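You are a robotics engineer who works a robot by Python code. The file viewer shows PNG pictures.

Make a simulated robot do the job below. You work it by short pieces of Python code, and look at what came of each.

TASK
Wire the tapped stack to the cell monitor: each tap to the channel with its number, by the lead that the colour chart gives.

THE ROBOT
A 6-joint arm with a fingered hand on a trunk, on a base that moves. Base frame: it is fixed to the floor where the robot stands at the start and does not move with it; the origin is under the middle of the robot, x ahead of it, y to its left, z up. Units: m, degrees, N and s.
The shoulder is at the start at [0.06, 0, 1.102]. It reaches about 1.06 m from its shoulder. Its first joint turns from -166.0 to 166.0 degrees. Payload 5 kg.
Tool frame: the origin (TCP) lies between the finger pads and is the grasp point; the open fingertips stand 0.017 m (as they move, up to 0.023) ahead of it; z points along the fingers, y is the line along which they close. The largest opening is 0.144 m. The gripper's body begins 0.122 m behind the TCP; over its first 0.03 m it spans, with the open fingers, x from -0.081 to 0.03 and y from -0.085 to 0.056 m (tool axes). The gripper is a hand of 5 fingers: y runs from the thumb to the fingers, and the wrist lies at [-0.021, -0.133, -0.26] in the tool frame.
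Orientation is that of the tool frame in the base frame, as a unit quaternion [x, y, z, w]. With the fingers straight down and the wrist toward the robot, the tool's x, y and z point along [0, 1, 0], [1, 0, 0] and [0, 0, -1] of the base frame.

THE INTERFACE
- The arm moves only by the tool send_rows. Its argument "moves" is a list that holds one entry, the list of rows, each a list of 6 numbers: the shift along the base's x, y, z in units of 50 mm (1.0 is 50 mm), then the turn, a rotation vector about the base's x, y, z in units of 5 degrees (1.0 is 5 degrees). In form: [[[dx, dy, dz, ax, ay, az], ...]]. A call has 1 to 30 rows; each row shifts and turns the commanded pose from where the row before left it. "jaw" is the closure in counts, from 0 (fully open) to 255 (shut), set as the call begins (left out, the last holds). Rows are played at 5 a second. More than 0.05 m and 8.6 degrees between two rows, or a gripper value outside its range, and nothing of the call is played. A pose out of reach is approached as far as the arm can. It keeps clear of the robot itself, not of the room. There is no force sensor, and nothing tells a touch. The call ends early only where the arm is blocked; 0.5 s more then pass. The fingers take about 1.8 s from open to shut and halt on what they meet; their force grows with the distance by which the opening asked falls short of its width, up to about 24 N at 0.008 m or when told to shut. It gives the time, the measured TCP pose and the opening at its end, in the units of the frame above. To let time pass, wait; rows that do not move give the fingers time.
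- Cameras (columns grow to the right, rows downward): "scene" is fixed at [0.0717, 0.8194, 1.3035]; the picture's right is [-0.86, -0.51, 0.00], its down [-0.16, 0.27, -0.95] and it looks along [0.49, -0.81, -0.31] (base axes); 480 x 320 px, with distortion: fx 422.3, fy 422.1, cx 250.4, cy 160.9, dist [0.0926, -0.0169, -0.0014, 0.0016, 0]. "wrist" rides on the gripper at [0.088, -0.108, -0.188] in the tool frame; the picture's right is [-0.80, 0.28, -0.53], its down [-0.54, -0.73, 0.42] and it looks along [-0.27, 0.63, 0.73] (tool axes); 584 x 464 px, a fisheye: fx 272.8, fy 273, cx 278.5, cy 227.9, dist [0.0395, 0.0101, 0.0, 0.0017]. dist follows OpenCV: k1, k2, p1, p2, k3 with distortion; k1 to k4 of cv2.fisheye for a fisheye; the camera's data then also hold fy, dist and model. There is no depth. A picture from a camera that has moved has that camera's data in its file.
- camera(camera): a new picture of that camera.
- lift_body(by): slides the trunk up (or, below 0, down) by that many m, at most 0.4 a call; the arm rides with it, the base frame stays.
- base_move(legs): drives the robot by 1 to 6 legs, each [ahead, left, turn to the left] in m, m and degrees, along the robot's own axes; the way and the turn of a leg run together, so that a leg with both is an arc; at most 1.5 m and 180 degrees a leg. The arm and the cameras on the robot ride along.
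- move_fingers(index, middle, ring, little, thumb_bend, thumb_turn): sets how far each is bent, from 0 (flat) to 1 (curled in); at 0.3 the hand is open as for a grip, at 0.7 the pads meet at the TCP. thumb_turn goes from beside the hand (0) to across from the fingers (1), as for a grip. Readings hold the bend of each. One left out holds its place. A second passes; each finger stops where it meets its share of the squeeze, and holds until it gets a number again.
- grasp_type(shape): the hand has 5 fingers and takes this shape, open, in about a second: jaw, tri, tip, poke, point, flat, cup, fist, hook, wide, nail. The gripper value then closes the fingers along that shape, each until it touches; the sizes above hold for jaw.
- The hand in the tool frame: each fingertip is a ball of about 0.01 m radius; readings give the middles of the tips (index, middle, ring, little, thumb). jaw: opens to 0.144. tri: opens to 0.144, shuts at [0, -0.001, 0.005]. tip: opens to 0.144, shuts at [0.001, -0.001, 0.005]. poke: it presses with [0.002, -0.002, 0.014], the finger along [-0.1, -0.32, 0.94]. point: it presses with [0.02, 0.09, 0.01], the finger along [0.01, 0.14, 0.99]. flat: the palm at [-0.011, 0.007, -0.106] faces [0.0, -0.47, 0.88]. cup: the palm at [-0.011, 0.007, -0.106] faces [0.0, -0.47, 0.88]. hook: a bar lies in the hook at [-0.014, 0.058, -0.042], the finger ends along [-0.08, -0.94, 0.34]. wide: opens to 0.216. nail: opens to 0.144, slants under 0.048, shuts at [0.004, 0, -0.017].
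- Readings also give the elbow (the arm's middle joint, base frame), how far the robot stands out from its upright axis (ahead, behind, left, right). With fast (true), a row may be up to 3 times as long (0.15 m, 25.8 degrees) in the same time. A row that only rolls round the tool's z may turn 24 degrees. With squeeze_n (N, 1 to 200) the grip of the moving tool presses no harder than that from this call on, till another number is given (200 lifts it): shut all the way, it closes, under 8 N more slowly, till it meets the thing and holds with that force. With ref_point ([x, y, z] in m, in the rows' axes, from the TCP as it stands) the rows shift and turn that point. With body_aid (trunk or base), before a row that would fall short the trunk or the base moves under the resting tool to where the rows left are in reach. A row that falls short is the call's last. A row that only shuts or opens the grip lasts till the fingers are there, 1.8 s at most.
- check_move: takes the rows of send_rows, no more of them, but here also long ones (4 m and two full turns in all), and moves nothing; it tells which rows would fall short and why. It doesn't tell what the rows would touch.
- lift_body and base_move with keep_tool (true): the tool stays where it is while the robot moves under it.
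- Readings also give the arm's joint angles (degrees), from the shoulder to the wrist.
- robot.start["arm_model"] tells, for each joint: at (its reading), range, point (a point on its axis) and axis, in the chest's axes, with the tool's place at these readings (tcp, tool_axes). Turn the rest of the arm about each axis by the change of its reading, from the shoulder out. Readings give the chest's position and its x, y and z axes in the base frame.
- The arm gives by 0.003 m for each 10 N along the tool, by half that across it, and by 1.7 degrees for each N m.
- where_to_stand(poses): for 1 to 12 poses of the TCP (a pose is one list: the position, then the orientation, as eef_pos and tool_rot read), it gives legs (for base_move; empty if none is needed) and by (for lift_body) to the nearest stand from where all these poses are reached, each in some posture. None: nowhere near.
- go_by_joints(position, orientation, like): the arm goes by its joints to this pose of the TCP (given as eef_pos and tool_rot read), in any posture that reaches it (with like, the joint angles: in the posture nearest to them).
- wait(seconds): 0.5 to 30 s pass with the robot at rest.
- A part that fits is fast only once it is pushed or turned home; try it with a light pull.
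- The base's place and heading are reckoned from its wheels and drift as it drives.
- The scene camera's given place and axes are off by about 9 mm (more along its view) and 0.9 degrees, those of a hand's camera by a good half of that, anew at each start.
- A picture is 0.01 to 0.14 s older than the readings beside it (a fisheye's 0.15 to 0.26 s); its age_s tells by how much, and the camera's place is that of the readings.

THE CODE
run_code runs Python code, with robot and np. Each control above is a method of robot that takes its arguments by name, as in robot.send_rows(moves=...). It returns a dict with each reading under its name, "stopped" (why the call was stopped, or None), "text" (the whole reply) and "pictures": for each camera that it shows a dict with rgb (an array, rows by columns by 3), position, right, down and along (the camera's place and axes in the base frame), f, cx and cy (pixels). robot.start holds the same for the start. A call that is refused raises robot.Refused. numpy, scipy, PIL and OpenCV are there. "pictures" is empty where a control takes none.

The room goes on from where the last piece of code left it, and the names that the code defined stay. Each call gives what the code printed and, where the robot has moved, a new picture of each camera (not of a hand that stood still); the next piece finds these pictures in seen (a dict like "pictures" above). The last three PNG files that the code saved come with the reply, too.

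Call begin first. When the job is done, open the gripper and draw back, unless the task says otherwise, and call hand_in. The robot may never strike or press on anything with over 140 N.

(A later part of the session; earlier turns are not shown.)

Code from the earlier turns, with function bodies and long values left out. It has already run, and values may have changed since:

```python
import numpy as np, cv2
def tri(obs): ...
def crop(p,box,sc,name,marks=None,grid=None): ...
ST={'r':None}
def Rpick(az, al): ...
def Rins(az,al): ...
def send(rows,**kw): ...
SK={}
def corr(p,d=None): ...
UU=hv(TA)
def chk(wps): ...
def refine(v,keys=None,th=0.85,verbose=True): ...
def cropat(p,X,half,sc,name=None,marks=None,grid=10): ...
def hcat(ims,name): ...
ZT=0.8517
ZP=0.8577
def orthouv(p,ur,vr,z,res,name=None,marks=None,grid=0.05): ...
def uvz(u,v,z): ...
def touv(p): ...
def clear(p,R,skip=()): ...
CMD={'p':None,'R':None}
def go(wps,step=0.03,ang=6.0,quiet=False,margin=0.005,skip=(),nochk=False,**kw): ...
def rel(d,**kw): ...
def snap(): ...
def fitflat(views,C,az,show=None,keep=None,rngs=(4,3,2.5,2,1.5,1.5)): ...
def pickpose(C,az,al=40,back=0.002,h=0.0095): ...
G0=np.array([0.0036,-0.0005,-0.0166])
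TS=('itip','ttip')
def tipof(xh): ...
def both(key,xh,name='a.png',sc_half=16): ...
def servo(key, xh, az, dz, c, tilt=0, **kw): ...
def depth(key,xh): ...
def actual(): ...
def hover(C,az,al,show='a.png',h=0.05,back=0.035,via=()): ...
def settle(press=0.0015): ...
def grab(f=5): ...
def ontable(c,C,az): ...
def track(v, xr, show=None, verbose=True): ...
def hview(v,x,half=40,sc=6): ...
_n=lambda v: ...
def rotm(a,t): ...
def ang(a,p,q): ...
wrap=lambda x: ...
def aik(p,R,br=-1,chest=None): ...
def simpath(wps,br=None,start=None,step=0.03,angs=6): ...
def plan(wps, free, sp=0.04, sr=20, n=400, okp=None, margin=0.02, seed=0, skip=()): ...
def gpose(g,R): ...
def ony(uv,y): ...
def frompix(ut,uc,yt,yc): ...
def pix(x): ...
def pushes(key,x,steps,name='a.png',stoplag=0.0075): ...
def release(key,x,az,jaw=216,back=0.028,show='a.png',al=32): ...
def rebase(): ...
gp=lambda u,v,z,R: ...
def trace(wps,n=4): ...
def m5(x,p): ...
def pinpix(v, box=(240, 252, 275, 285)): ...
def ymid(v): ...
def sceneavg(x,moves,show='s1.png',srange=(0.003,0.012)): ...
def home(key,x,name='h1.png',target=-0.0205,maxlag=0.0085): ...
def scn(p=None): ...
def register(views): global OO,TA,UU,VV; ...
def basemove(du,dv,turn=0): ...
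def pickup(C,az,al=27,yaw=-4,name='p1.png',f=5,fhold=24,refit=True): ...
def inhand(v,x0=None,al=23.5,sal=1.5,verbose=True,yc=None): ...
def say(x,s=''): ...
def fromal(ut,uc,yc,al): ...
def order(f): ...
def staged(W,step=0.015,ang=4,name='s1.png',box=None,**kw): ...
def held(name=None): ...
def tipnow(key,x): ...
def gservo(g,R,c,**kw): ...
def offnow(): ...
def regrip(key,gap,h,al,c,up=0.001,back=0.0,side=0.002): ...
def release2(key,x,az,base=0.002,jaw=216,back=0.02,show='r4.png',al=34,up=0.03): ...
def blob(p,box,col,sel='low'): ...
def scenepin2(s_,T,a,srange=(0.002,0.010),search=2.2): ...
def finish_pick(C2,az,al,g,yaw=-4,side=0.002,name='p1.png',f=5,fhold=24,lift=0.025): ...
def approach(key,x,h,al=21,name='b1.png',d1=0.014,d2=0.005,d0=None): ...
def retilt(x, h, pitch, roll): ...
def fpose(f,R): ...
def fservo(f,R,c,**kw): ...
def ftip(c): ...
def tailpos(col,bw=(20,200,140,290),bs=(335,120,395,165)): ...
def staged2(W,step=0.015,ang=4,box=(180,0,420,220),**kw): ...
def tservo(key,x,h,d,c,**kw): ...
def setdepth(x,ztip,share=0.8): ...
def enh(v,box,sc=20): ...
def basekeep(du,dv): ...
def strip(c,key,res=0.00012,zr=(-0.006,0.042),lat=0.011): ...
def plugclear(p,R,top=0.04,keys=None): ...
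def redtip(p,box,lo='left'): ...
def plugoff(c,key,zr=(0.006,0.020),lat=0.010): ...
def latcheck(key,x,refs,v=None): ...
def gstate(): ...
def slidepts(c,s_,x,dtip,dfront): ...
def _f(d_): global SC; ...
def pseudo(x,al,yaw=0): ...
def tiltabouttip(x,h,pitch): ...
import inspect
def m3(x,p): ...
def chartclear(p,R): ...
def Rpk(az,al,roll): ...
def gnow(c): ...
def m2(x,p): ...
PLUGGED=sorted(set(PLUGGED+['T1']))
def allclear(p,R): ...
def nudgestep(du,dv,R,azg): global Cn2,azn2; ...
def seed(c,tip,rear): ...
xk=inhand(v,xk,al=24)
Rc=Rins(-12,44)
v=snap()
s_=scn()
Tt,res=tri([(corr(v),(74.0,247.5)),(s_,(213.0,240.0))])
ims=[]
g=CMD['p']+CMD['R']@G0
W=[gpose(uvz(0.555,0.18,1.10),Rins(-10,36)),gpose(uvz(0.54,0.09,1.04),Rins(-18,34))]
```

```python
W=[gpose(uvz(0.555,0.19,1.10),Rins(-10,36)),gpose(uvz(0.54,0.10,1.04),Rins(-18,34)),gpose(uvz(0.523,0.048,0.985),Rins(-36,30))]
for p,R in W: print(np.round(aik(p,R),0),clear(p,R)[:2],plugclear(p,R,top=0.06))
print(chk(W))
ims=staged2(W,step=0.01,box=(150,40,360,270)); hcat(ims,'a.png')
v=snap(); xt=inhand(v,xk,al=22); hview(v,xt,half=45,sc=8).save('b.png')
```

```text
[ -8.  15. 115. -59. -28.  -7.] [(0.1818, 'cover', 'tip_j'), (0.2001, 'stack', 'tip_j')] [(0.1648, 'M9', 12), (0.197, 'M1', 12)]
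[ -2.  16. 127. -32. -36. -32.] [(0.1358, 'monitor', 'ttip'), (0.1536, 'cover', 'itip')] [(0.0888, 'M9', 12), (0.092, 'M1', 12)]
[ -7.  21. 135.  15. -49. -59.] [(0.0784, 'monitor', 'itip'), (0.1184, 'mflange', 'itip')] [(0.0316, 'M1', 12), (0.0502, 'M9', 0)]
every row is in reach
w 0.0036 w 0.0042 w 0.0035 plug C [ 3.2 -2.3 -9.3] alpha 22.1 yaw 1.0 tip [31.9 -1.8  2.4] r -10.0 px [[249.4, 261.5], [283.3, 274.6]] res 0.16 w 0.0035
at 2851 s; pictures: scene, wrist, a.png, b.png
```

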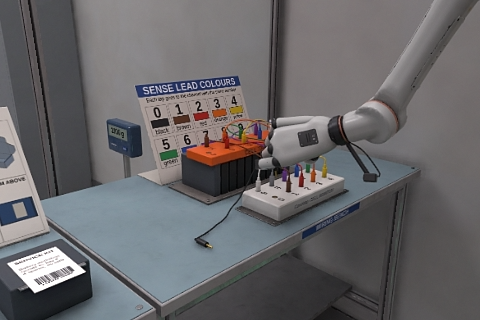

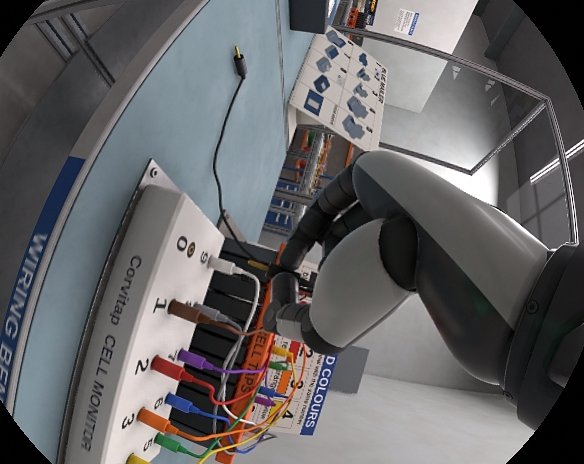

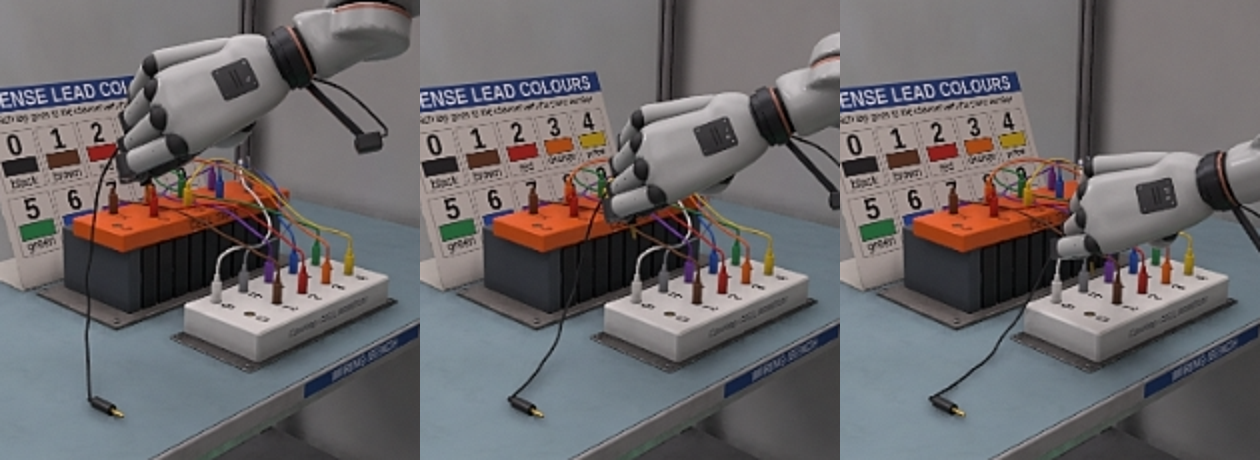

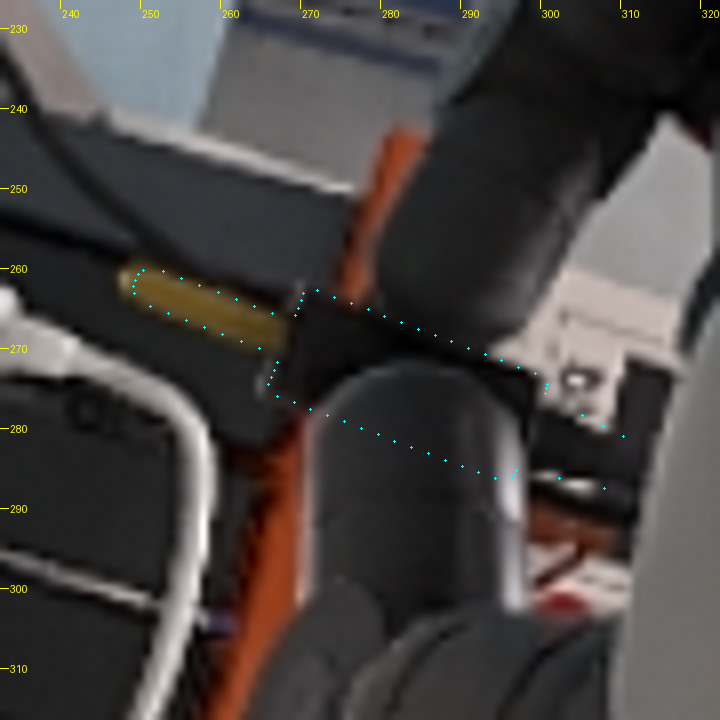

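```python
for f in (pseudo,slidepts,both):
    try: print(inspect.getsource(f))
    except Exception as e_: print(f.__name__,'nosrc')
xk=setdepth(xt,0.0008)
xs=pseudo(xk,32,0)
hM=-36
for dz in (0.025,0.008):
    c=refine(snap(),verbose=False); servo('M0',xs,hM,dz,c,step=0.006,skip=TS,margin=0)
v=snap(); xt=inhand(v,xk,al=22); xk=setdepth(xt,0.0008)
c,s_=both('M0',xk,'a.png',sc_half=12)
```

```text
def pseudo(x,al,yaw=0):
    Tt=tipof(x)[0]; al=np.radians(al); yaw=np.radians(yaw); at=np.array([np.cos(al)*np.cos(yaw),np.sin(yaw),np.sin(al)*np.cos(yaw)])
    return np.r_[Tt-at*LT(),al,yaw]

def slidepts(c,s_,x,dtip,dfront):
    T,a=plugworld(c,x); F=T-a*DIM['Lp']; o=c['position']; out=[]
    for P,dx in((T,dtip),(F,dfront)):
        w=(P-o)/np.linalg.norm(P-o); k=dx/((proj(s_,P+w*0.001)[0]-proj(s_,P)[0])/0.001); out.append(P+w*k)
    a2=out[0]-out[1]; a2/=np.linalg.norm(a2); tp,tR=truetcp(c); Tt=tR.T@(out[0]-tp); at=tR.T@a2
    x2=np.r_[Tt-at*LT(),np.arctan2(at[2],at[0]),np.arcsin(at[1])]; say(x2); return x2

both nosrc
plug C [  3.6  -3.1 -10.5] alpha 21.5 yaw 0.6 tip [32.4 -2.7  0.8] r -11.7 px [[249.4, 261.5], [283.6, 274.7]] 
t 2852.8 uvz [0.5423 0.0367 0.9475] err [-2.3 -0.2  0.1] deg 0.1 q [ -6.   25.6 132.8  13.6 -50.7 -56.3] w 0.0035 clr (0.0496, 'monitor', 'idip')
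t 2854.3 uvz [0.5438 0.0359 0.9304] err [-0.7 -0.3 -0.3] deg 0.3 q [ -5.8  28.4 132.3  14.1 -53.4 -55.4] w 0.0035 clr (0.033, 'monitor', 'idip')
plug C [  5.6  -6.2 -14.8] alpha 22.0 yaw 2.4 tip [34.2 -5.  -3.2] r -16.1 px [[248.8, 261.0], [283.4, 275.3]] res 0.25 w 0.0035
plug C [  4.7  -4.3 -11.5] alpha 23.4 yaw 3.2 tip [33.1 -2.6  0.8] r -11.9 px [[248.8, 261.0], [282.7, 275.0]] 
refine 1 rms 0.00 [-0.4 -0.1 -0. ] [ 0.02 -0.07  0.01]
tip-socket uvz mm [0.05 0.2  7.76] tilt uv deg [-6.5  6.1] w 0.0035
at 2855 s; pictures: scene, wrist, a.png
```

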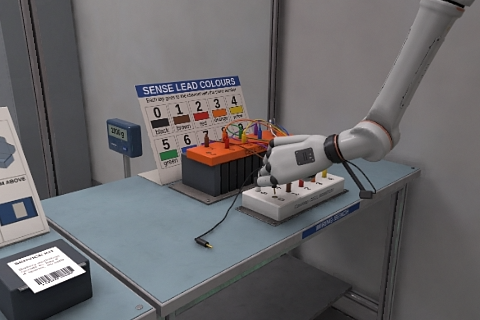

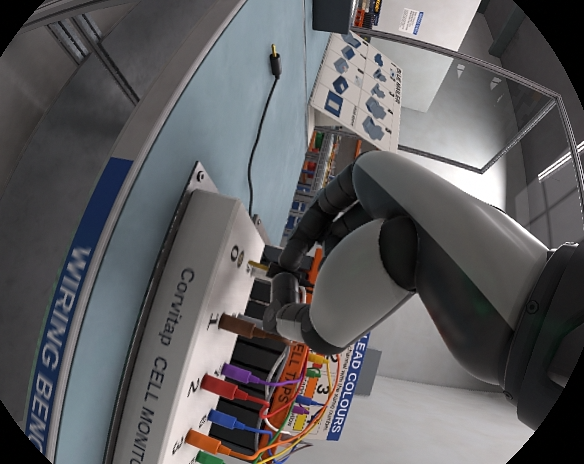

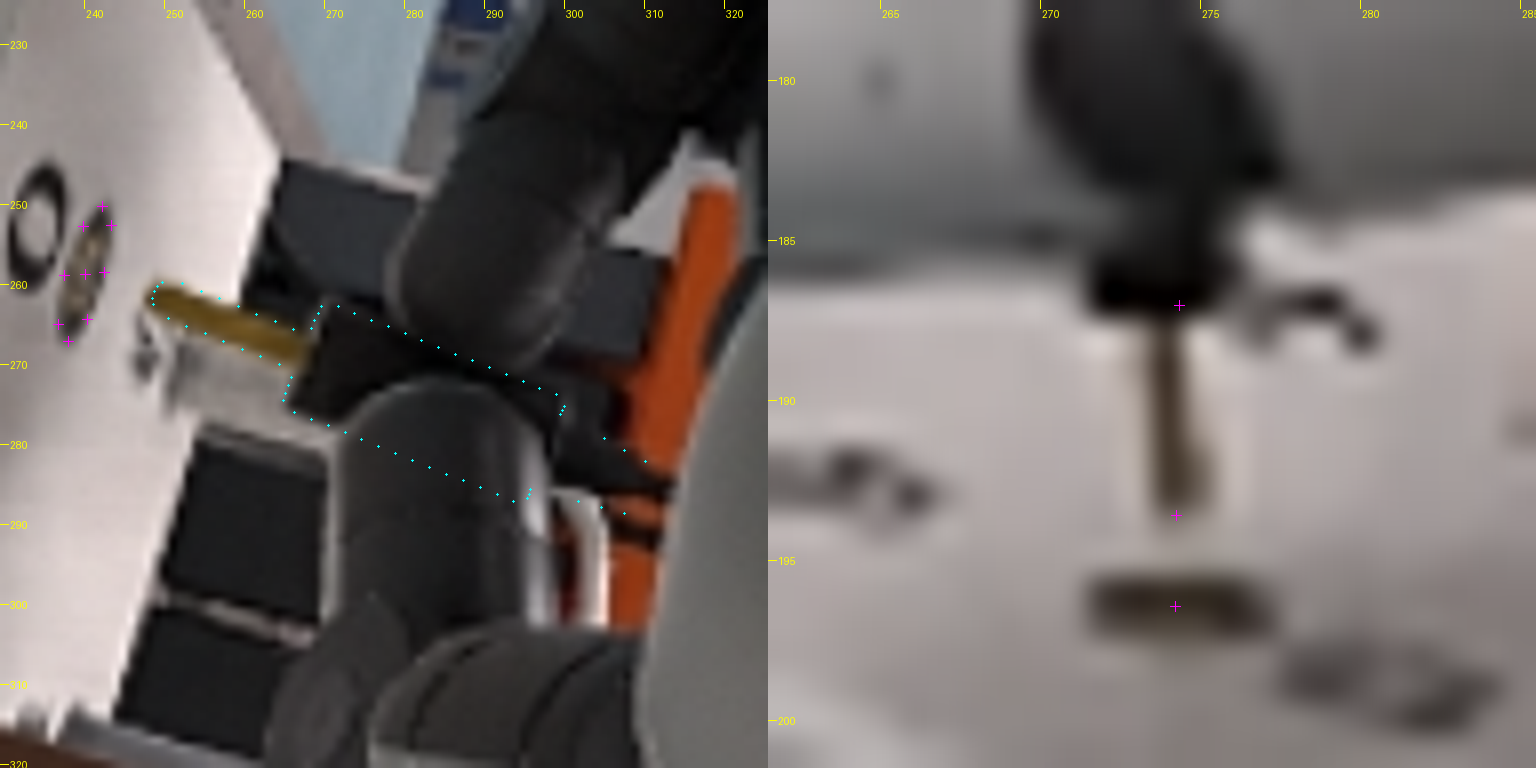

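```python
xk=slidepts(c,s_,xk,0.0,-0.55)
servo('M0',xk,hM,0.006,c,step=0.004,ang=2,skip=TS,margin=0)
c=refine(snap(),verbose=False); servo('M0',xk,hM,0.004,c,step=0.003,skip=TS,margin=0)
c,s_=both('M0',xk,'a.png',sc_half=12)
r,e,d,c=latcheck('M0',xk,['M1','M2','M3'])
```

```text
plug C [ 3.7 -2.8 -9. ] alpha 18.5 yaw 0.4 tip [33.1 -2.6  0.8] r -11.9 px [[248.8, 261.0], [282.6, 274.9]] 
t 2857.5 uvz [0.5358 0.0394 0.9323] err [-2.   0.9  0.3] deg 0.1 q [ -9.8  35.5 134.4  28.8 -76.6 -58.7] w 0.0035 clr (0.0294, 'monitor', 'idip')
t 2858.4 uvz [0.5376 0.0373 0.9294] err [-2.3 -1.4 -1. ] deg 0.2 q [ -9.6  36.  133.9  28.6 -76.6 -58.6] w 0.0035 clr (0.0279, 'monitor', 'idip')
no sockets
tip-socket uvz mm [ 0.78 -0.13  3.4 ] tilt uv deg [-0.1  0. ] w 0.0035
M1 right offset mm 0.85 width 12.9 dist 0.230 -> mrad 3.69 [1.2  1.26]
M2 right offset mm 0.90 width 13.4 dist 0.242 -> mrad 3.71 [2.31 2.22]
M3 right offset mm 1.10 width 13.0 dist 0.265 -> mrad 4.15 [4.07 2.64]
tip right of true socket mm -0.68, height 3.4
at 2859 s; pictures: scene, wrist, a.png
```

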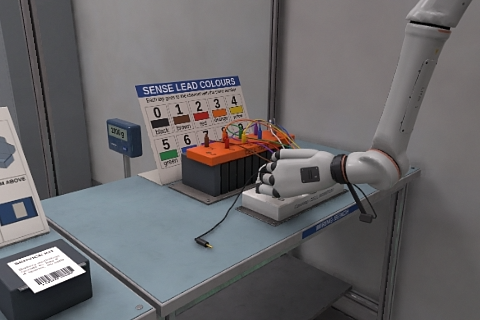

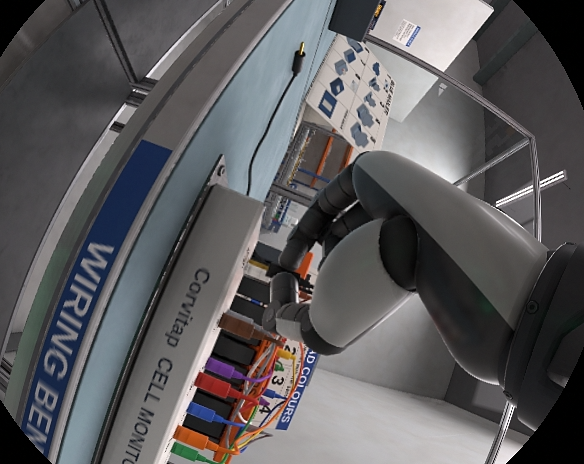

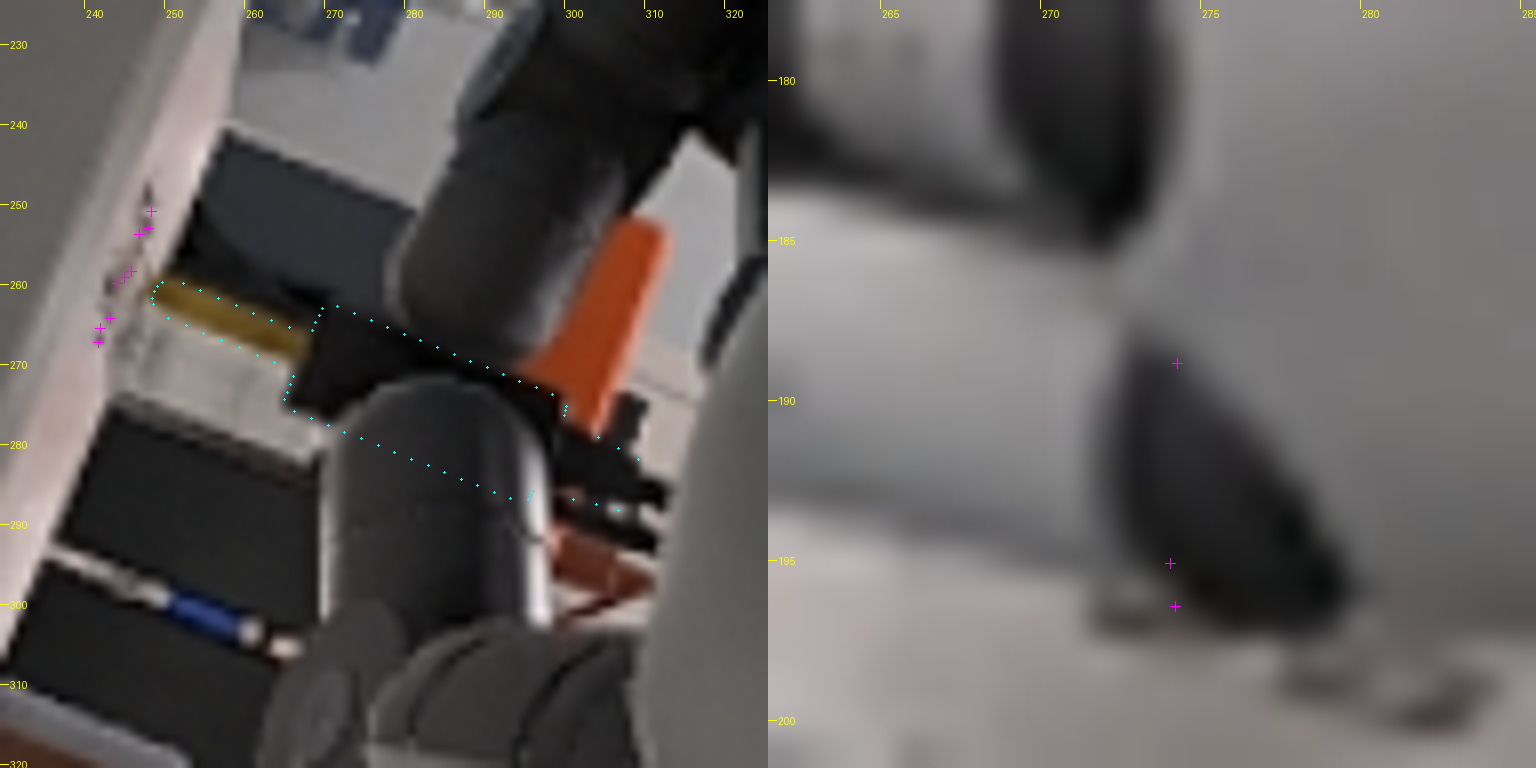

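```python
rel(-e*r*0.7,step=0.002,skip=TS,nochk=True,margin=-0.012,quiet=True)
ims=[]
for dd in (0.003,0.002,0.002,0.002):
    rel([0,0,-dd],step=0.0015,skip=TS,nochk=True,margin=-0.012,quiet=True)
    c,z,zc=depth('M0',xk); ims+=[hview(c,xk,half=38,sc=4),strip(c,'M0')]
    if z-zc>0.0035: break
hcat(ims,'a.png')
```

```text
cmd [ 2.3 -0.2  0.1] read [ 0.4 -1.7  2. ] cam [ 0.4 -1.1  1.3] 0.0035
cmd [ 2.3 -0.2 -1.9] read [-0.1  0.1 -1.3] cam [ 1.2 -1.3 -0.7] 0.0041
cmd [ 2.3 -0.2 -3.9] read [ 0.1 -0.2 -2.8] cam [ 1.3  0.4 -3.6] 0.0041
cmd [ 2.3 -0.2 -5.9] read [ 1.3  0.  -4.4] cam [ 1.5  0.1 -3.7] 0.0032
at 2865 s; pictures: scene, wrist, a.png
```

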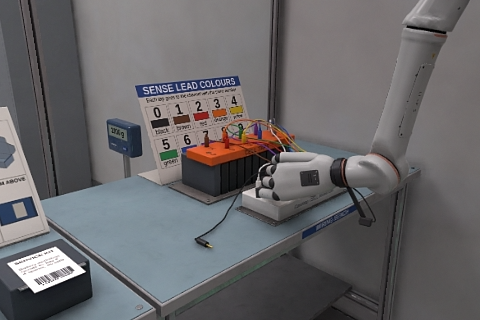

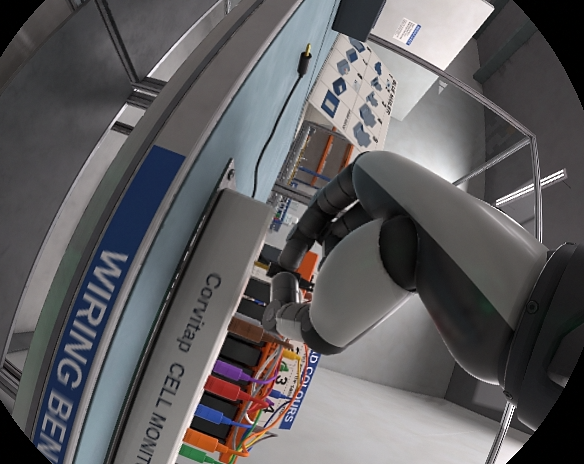

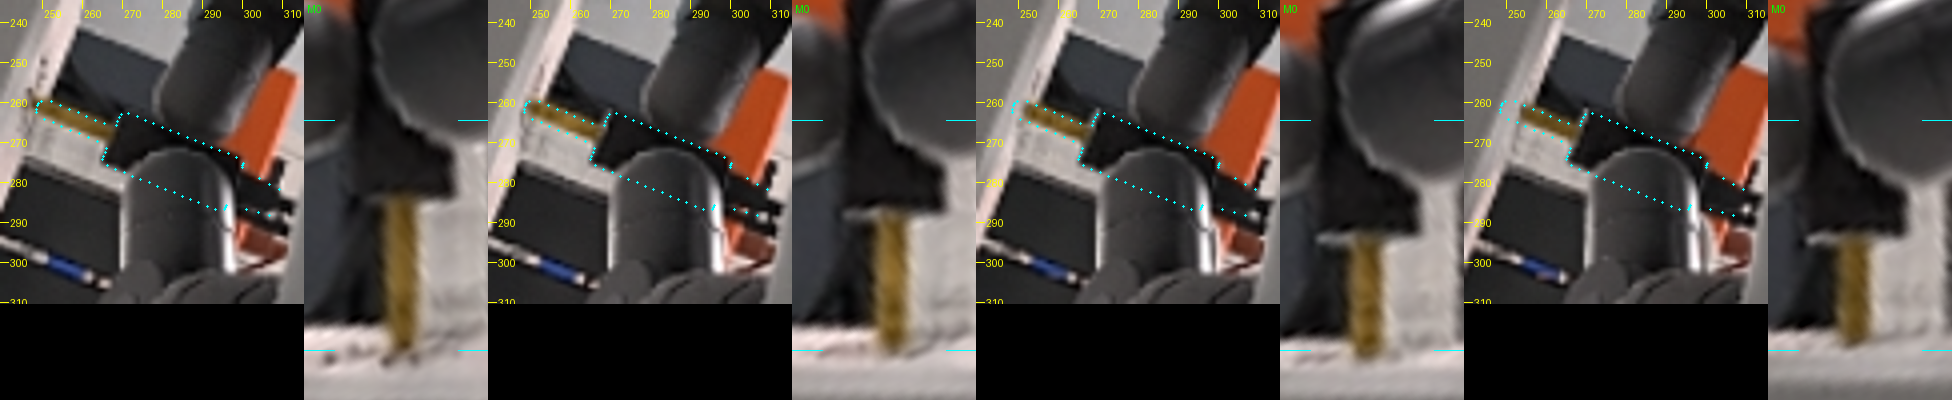

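```python
ims=[]
for dd in (0.002,0.002,0.002,0.002):
    rel([0,0,-dd],step=0.0015,skip=TS,nochk=True,margin=-0.012,quiet=True)
    c,z,zc=depth('M0',xk); ims+=[hview(c,xk,half=38,sc=4),strip(c,'M0')]
    if z-zc>0.005: break
hcat(ims,'a.png')
```

```text
cmd [ 2.3 -0.2 -7.9] read [-0.2 -0.3 -6.6] cam [ 1.4  0.1 -5.4] 0.0027
cmd [ 2.3 -0.2 -9.9] read [ 0.2  0.7 -8.8] cam [ 0.3  0.6 -7.2] 0.0026
cmd [  2.3  -0.2 -11.9] read [ -1.2  -0.4 -10.4] cam [ 0.3 -0.4 -9.2] 0.0026
cmd [  2.3  -0.2 -13.9] read [  0.1   1.  -10.5] cam [ 0.4  0.7 -9.7] 0.0033
at 2870 s; pictures: scene, wrist, a.png
```

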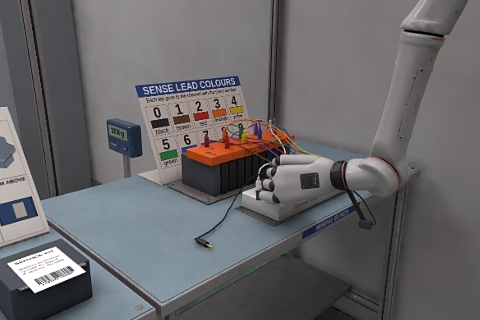

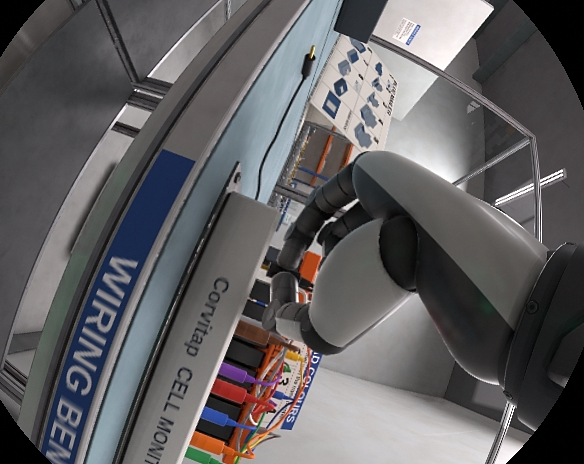

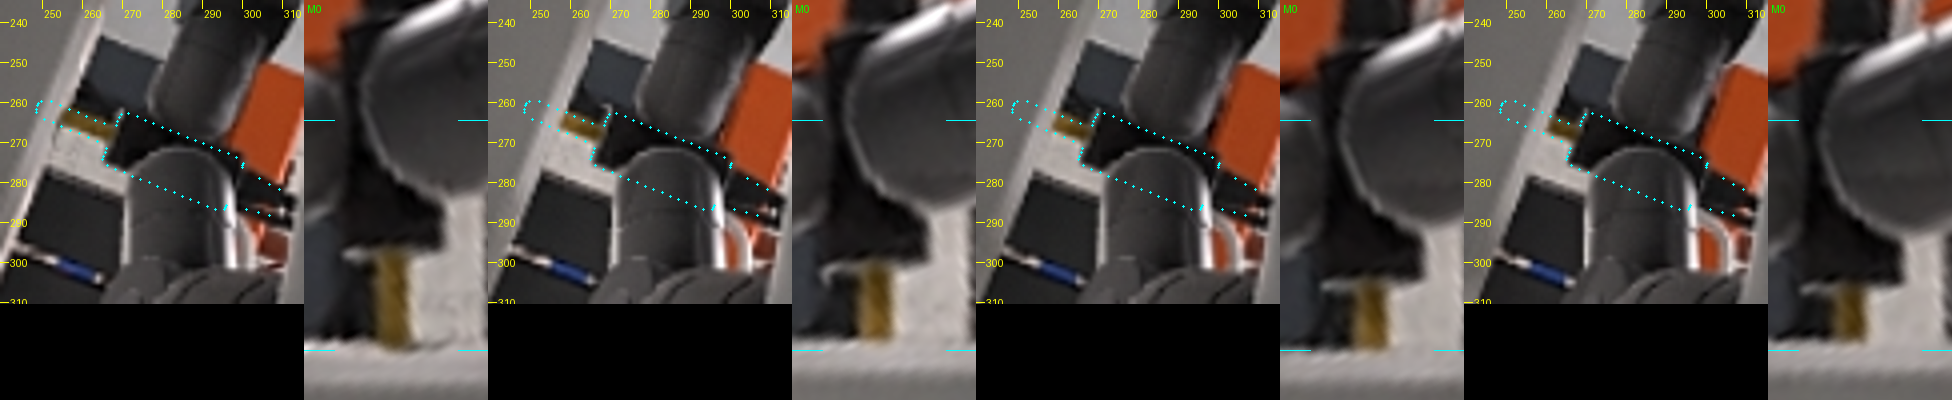

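```python
ims=[]
for dd in (0.002,0.002,0.002,0.002):
    rel([0,0,-dd],step=0.0015,skip=TS,nochk=True,margin=-0.015,quiet=True)
    c,z,zc=depth('M0',xk); ims+=[hview(c,xk,half=38,sc=4),strip(c,'M0')]
    if z-zc>0.0065 or ST['r']['gripper_width']<0.001: break
hcat(ims,'a.png')
```

```text
cmd [  2.3  -0.2 -15.9] read [  0.3   1.1 -11. ] cam [  0.9  -1.2 -10.8] 0.0037
cmd [  2.3  -0.2 -17.9] read [  0.5  -0.6 -13. ] cam [  0.2  -0.4 -12.4] 0.0037
cmd [  2.3  -0.2 -19.9] read [ -1.8  -0.3 -13.9] cam [  0.5  -1.6 -13.7] 0.0035
cmd [  2.3  -0.2 -21.9] read [ -0.    0.6 -19.3] cam [ -0.7  -0.6 -18.4] 0.0033
at 2875 s; pictures: scene, wrist, a.png
```

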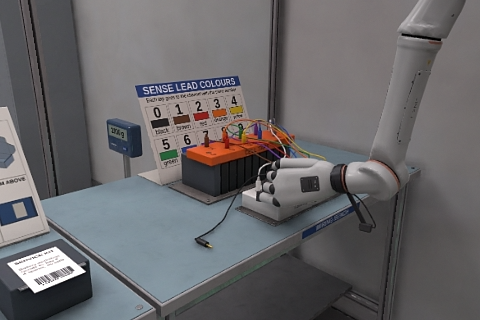

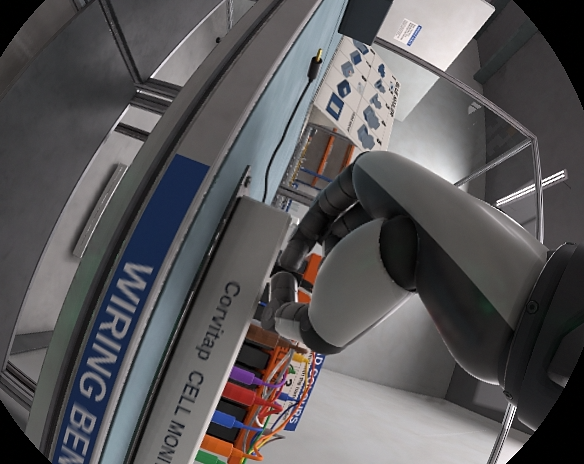

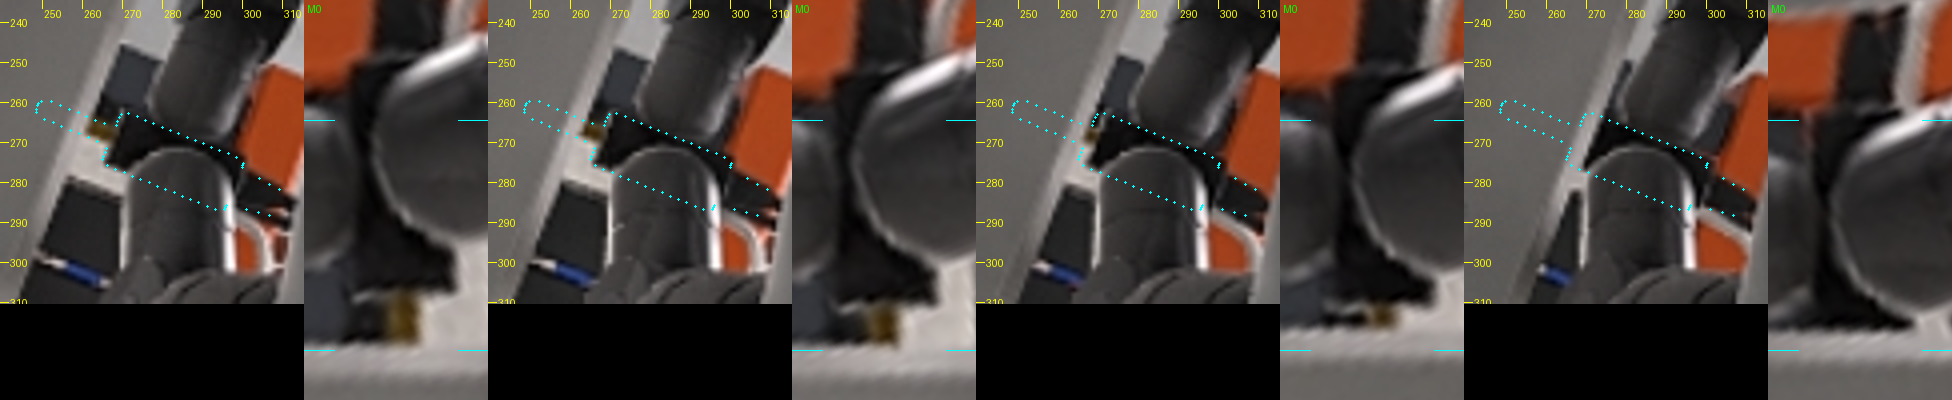

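```python
for dd in (0.002,0.0015):
    rel([0,0,-dd],step=0.0015,skip=TS,nochk=True,margin=-0.02,quiet=True)
    c,z,zc=depth('M0',xk)
c=release2('M0',xk,hM,base=0.002,show='b.png',al=30,up=0.015)
hcat([strip(c,k) for k in ('M0','M1','M2','M3','M4')]+[cropat(scn(),SK['M0']+[0,0,0.015],20,10)],'a.png')
```

```text
cmd [  2.3  -0.2 -23.9] read [ -0.1   0.6 -19.8] cam [ -0.1  -1.3 -17.9] 0.0034
cmd [  2.3  -0.2 -25.4] read [ -0.5   0.4 -20.9] cam [ -0.4   0.9 -21. ] 0.0035
cmd [  2.3  -0.2 -25.4] read [ -0.4   0.4 -20.9] cam [ -0.4   0.9 -21. ] 0.0035
t 2883.0 uvz [0.5137 0.0478 0.9327] err [-2.3 -0.4  0.7] deg 0.2 q [ -9.8  27.5 136.6  21.2 -59.2 -56.4] w 0.0226 clr (0.0252, 'monitor', 'tip_j')
no sockets
M0 gap mm -1.6 res 0.23
at 2884 s; pictures: scene, wrist, b.png, a.png
```

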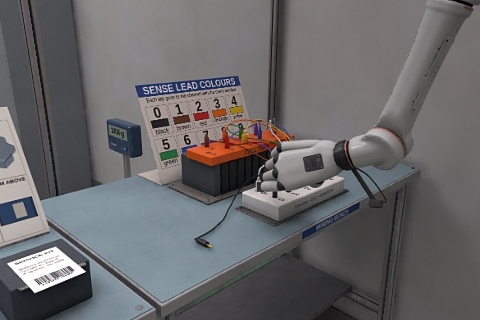

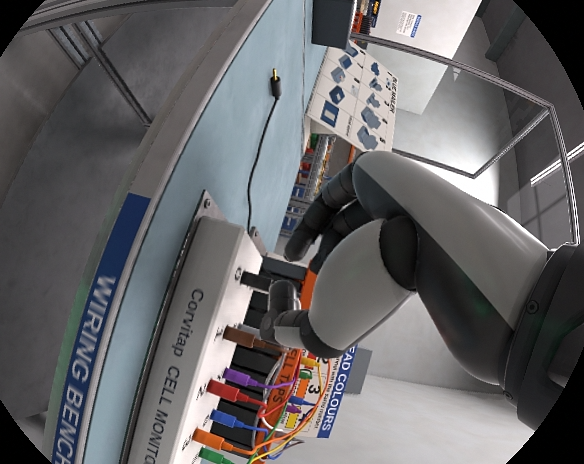

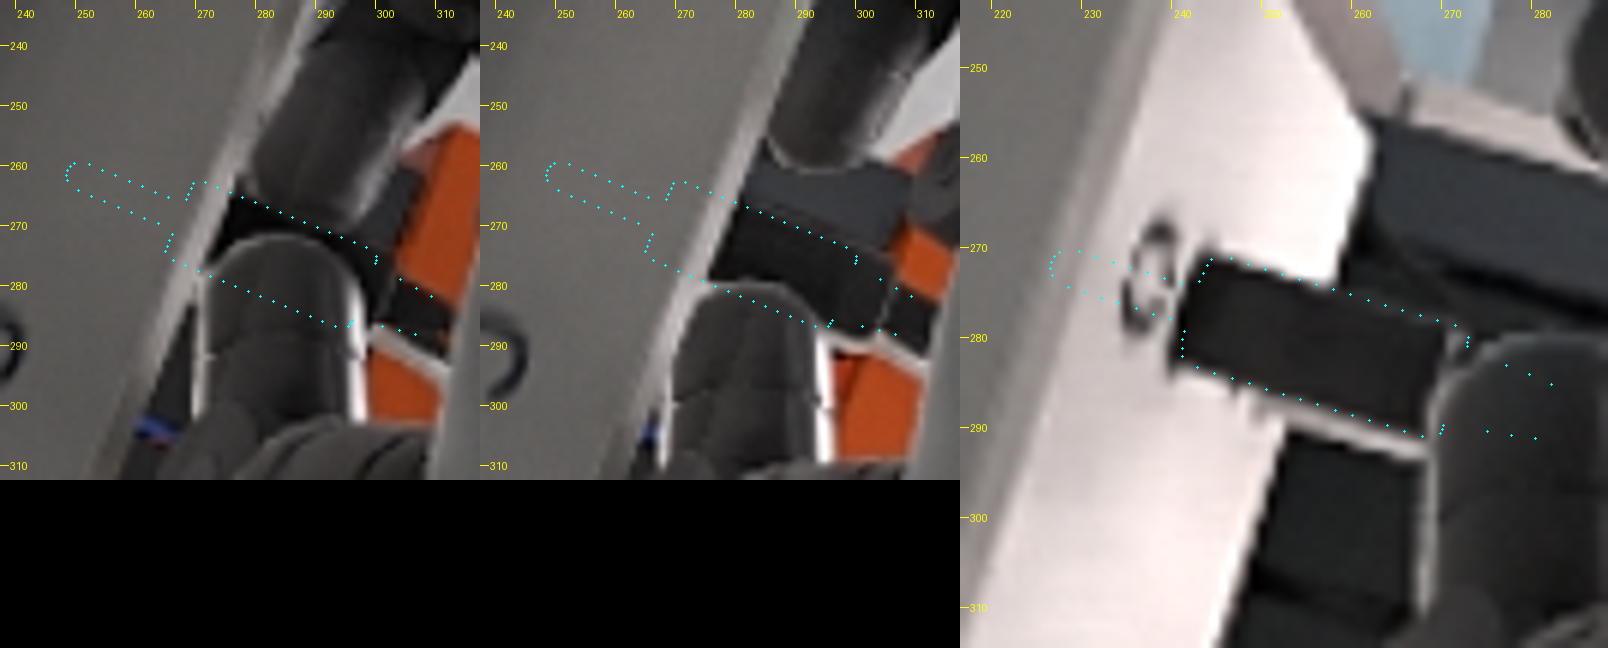

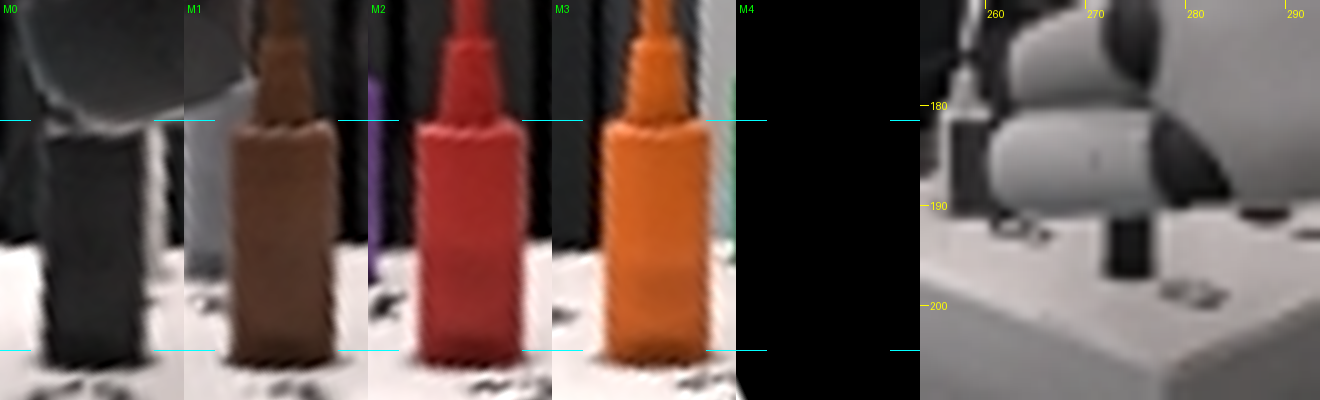

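```python
PLUGGED=sorted(set(PLUGGED+['M0']))
W=[gpose(uvz(0.485,0.05,0.99),Rins(-36,32)),gpose(uvz(0.50,0.10,1.08),Rins(-15,42))]
for p,R in W: print(np.round(aik(p,R),0),clear(p,R)[:2])
go(W,step=0.015,ang=4)
W=[gpose(uvz(0.55,0.22,1.08),Rpick(167,-15))]
for p,R in W: print(np.round(aik(p,R),0),clear(p,R)[:2])
go(W,step=0.025,ang=4)
basekeep(0.09,0.0)
cS=refine(snap()); print(np.round(touv(cS['position']),3))
orthouv(cS,(0.40,0.85),(-0.05,0.45),ZP,0.0005,'a.png')
```

```text
[ -9.  15. 140.  17. -47. -59.] [(0.0833, 'monitor', 'itip'), (0.1233, 'mflange', 'itip')]
[ -1.   6. 128. -67. -30.   2.] [(0.1759, 'monitor', 'ttip'), (0.2078, 'cover', 'itip')]
t 2886.3 uvz [0.5137 0.1001 1.073 ] err [-1.   0.3  1.4] deg 0.2 q [ -1.3   5.8 127.7 -66.4 -29.4   1.4] w 0.0226 clr (0.0481, 'monitor', 'itip')
[  -7.   31.   83. -123.  -55.   95.] [(0.1795, 'cover', 'tip_j'), (0.1993, 'stack', 'tip_j')]
t 2888.6 uvz [0.5568 0.2183 1.0643] err [-1.4 -2.  -0.6] deg 0.5 q [  -7.6   30.6   83.3 -123.4  -54.8   95.8] w 0.0226 clr (0.1771, 'monitor', 'ttip')
[-0.0557, -0.1272, -0.5] None base uv [-0.0253 -0.1367  0.    ]
refine 1 rms 0.01 [ 0.3  0.2 -0.2] [-0.09  0.07 -0.07]
[0.422 0.103 1.228]
at 2892 s; pictures: scene, wrist, a.png
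```

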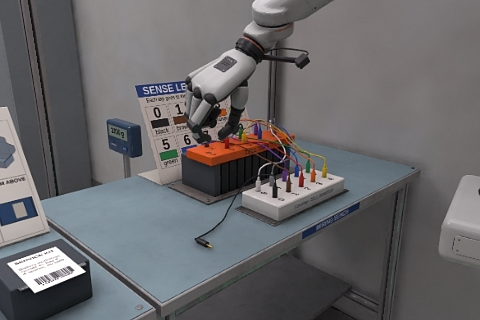

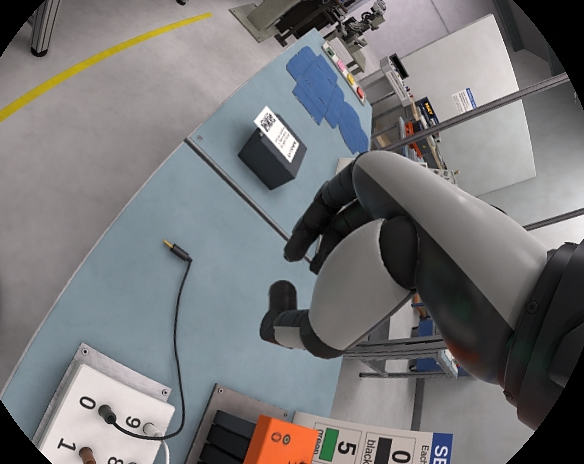

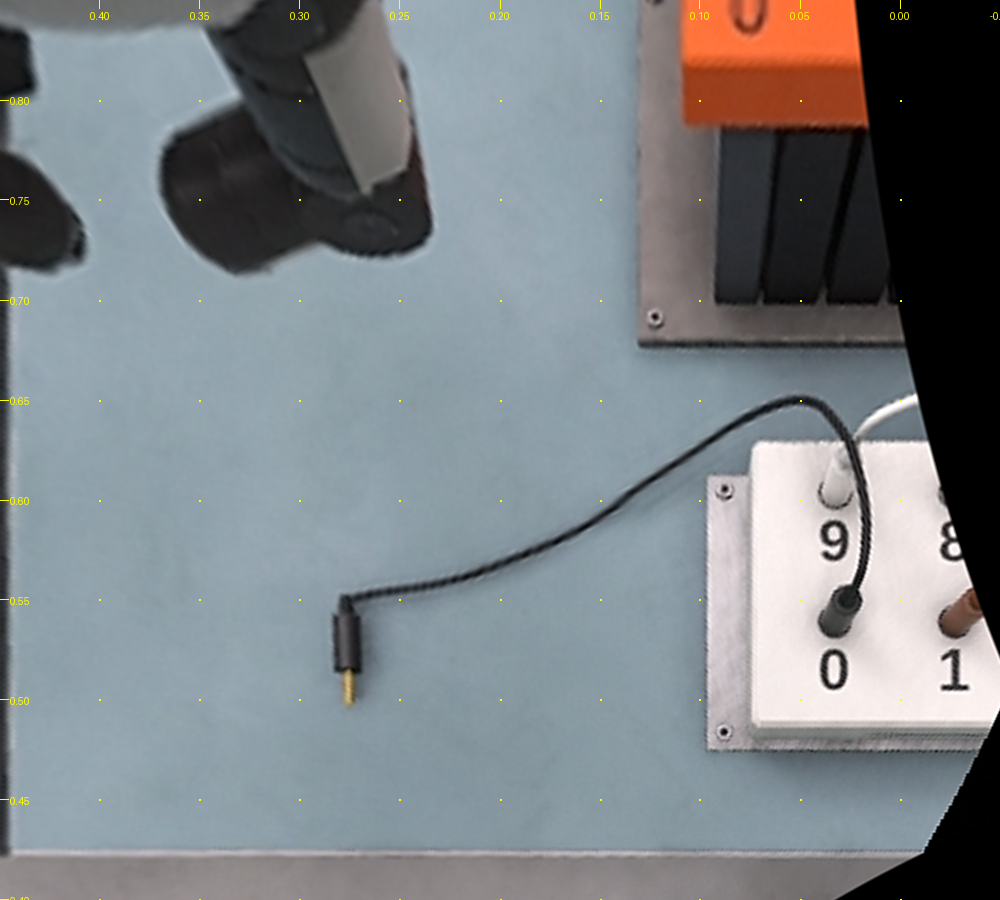

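```python
Cn,azn=fitflat([cS],uvz(0.529,0.276,ZP),168,None)[:2]
p,R=pickpose(Cn,azn-2,25); print(np.round(aik(p,R),0),clear(p,R,skip=TS)[:3])
Cn,azn,c=hover(Cn,azn,25,show='b.png',h=0.045,back=0.02)
```

```text
flat fit uv [0.5281 0.2764 0.8577] az 168.3 med res 0.19
[ -10.   62.   66. -109.  -78.  118.] [(0.0058, 'table', 'tip_j'), (0.0508, 'cover', 'wrist'), (0.0743, 'stack', 'wrist')]
t 2894.7 uvz [0.5453 0.2772 0.8932] err [-1.   0.   1.1] deg 0.3 q [ -10.1   61.4   60.2 -109.3  -86.   124.6] w 0.0226 clr (0.0462, 'table', 'itip')
no sockets
flat fit uv [0.5267 0.2768 0.8577] az 168.6 med res 0.19
at 2895 s; pictures: scene, wrist, b.png
```

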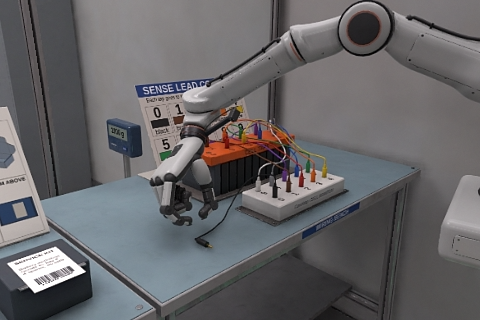

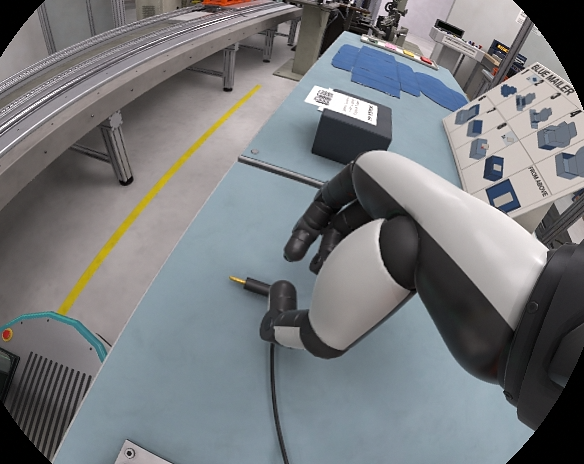

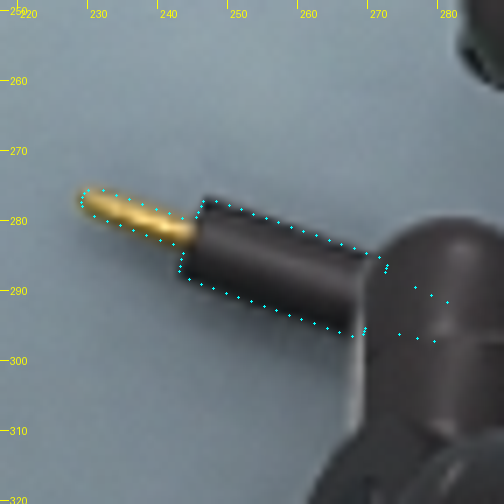

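```python
xk=pickup(Cn,azn,al=25,yaw=-2,name='p1.png',f=5,fhold=8)
c=corr(snap()); g,tR=gnow(c); print(g[2]-ZT)
rel([0,0,-(g[2]-ZT-0.0105)],step=0.004,skip=TS,nochk=True,margin=-0.008,quiet=True)
send([[0]*6]*3,jaw=255,squeeze_n=2); print(ST['r']['gripper_width'])
rel([0,0,-0.004],step=0.001,skip=TS,nochk=True,margin=-0.009,quiet=True)
v=snap(); c=corr(v); g,tR=gnow(c); print(g[2]-ZT,ST['r']['gripper_width']); ims=[hview(v,xk)]
send([[0]*6]*3,jaw=255,squeeze_n=15); print(ST['r']['gripper_width'])
rel([0,0,0.025],step=0.005,skip=TS,margin=-0.01); held()
v=snap(); ims.append(hview(v,xk)); xk=inhand(v,xk,al=24); hcat(ims,'a.png')
```

```text
straddle: G-plug along,side,height mm [-3.3  4.  16.9]
flat fit uv [0.5259 0.278  0.8577] az 168.9 med res 0.28
G height 16.6 -> 9.7
closed 0.0075 [0.0052, 0.0116, -0.0155] [0.004, -0.0172, -0.0192]
t 2904.5 uvz [0.5247 0.2797 0.8685] err [-0.3 -0.3  0.8] deg 0.1 q [ -10.7   60.2   66.7 -109.1  -80.4  119.9] w 0.006 clr (0.0162, 'table', 'idip')
plug C [  3.2  -2.9 -11.4] alpha 23.3 yaw -5.5 tip [31.5 -5.9  0.8] r -11.3 px [[248.9, 265.1], [284.5, 274.5]] res 0.21 w 0.006
0.033099361859792564
0.0059
0.00906958250049239 0.0073
0.0063
t 2912.3 uvz [0.5261 0.2792 0.8666] err [ 0.9 -1.1  0.5] deg 0.1 q [ -10.7   60.6   66.3 -109.1  -80.5  120. ] w 0.0051 clr (0.0146, 'table', 'idip')
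plug C [  3.9  -3.7 -12.5] alpha 23.9 yaw -7.4 tip [31.9 -7.6 -0. ] r -12.2 px [[248.3, 266.2], [284.4, 274.5]] res 0.19 w 0.0051
at 2913 s; pictures: scene, wrist, p1.png, a.png
```

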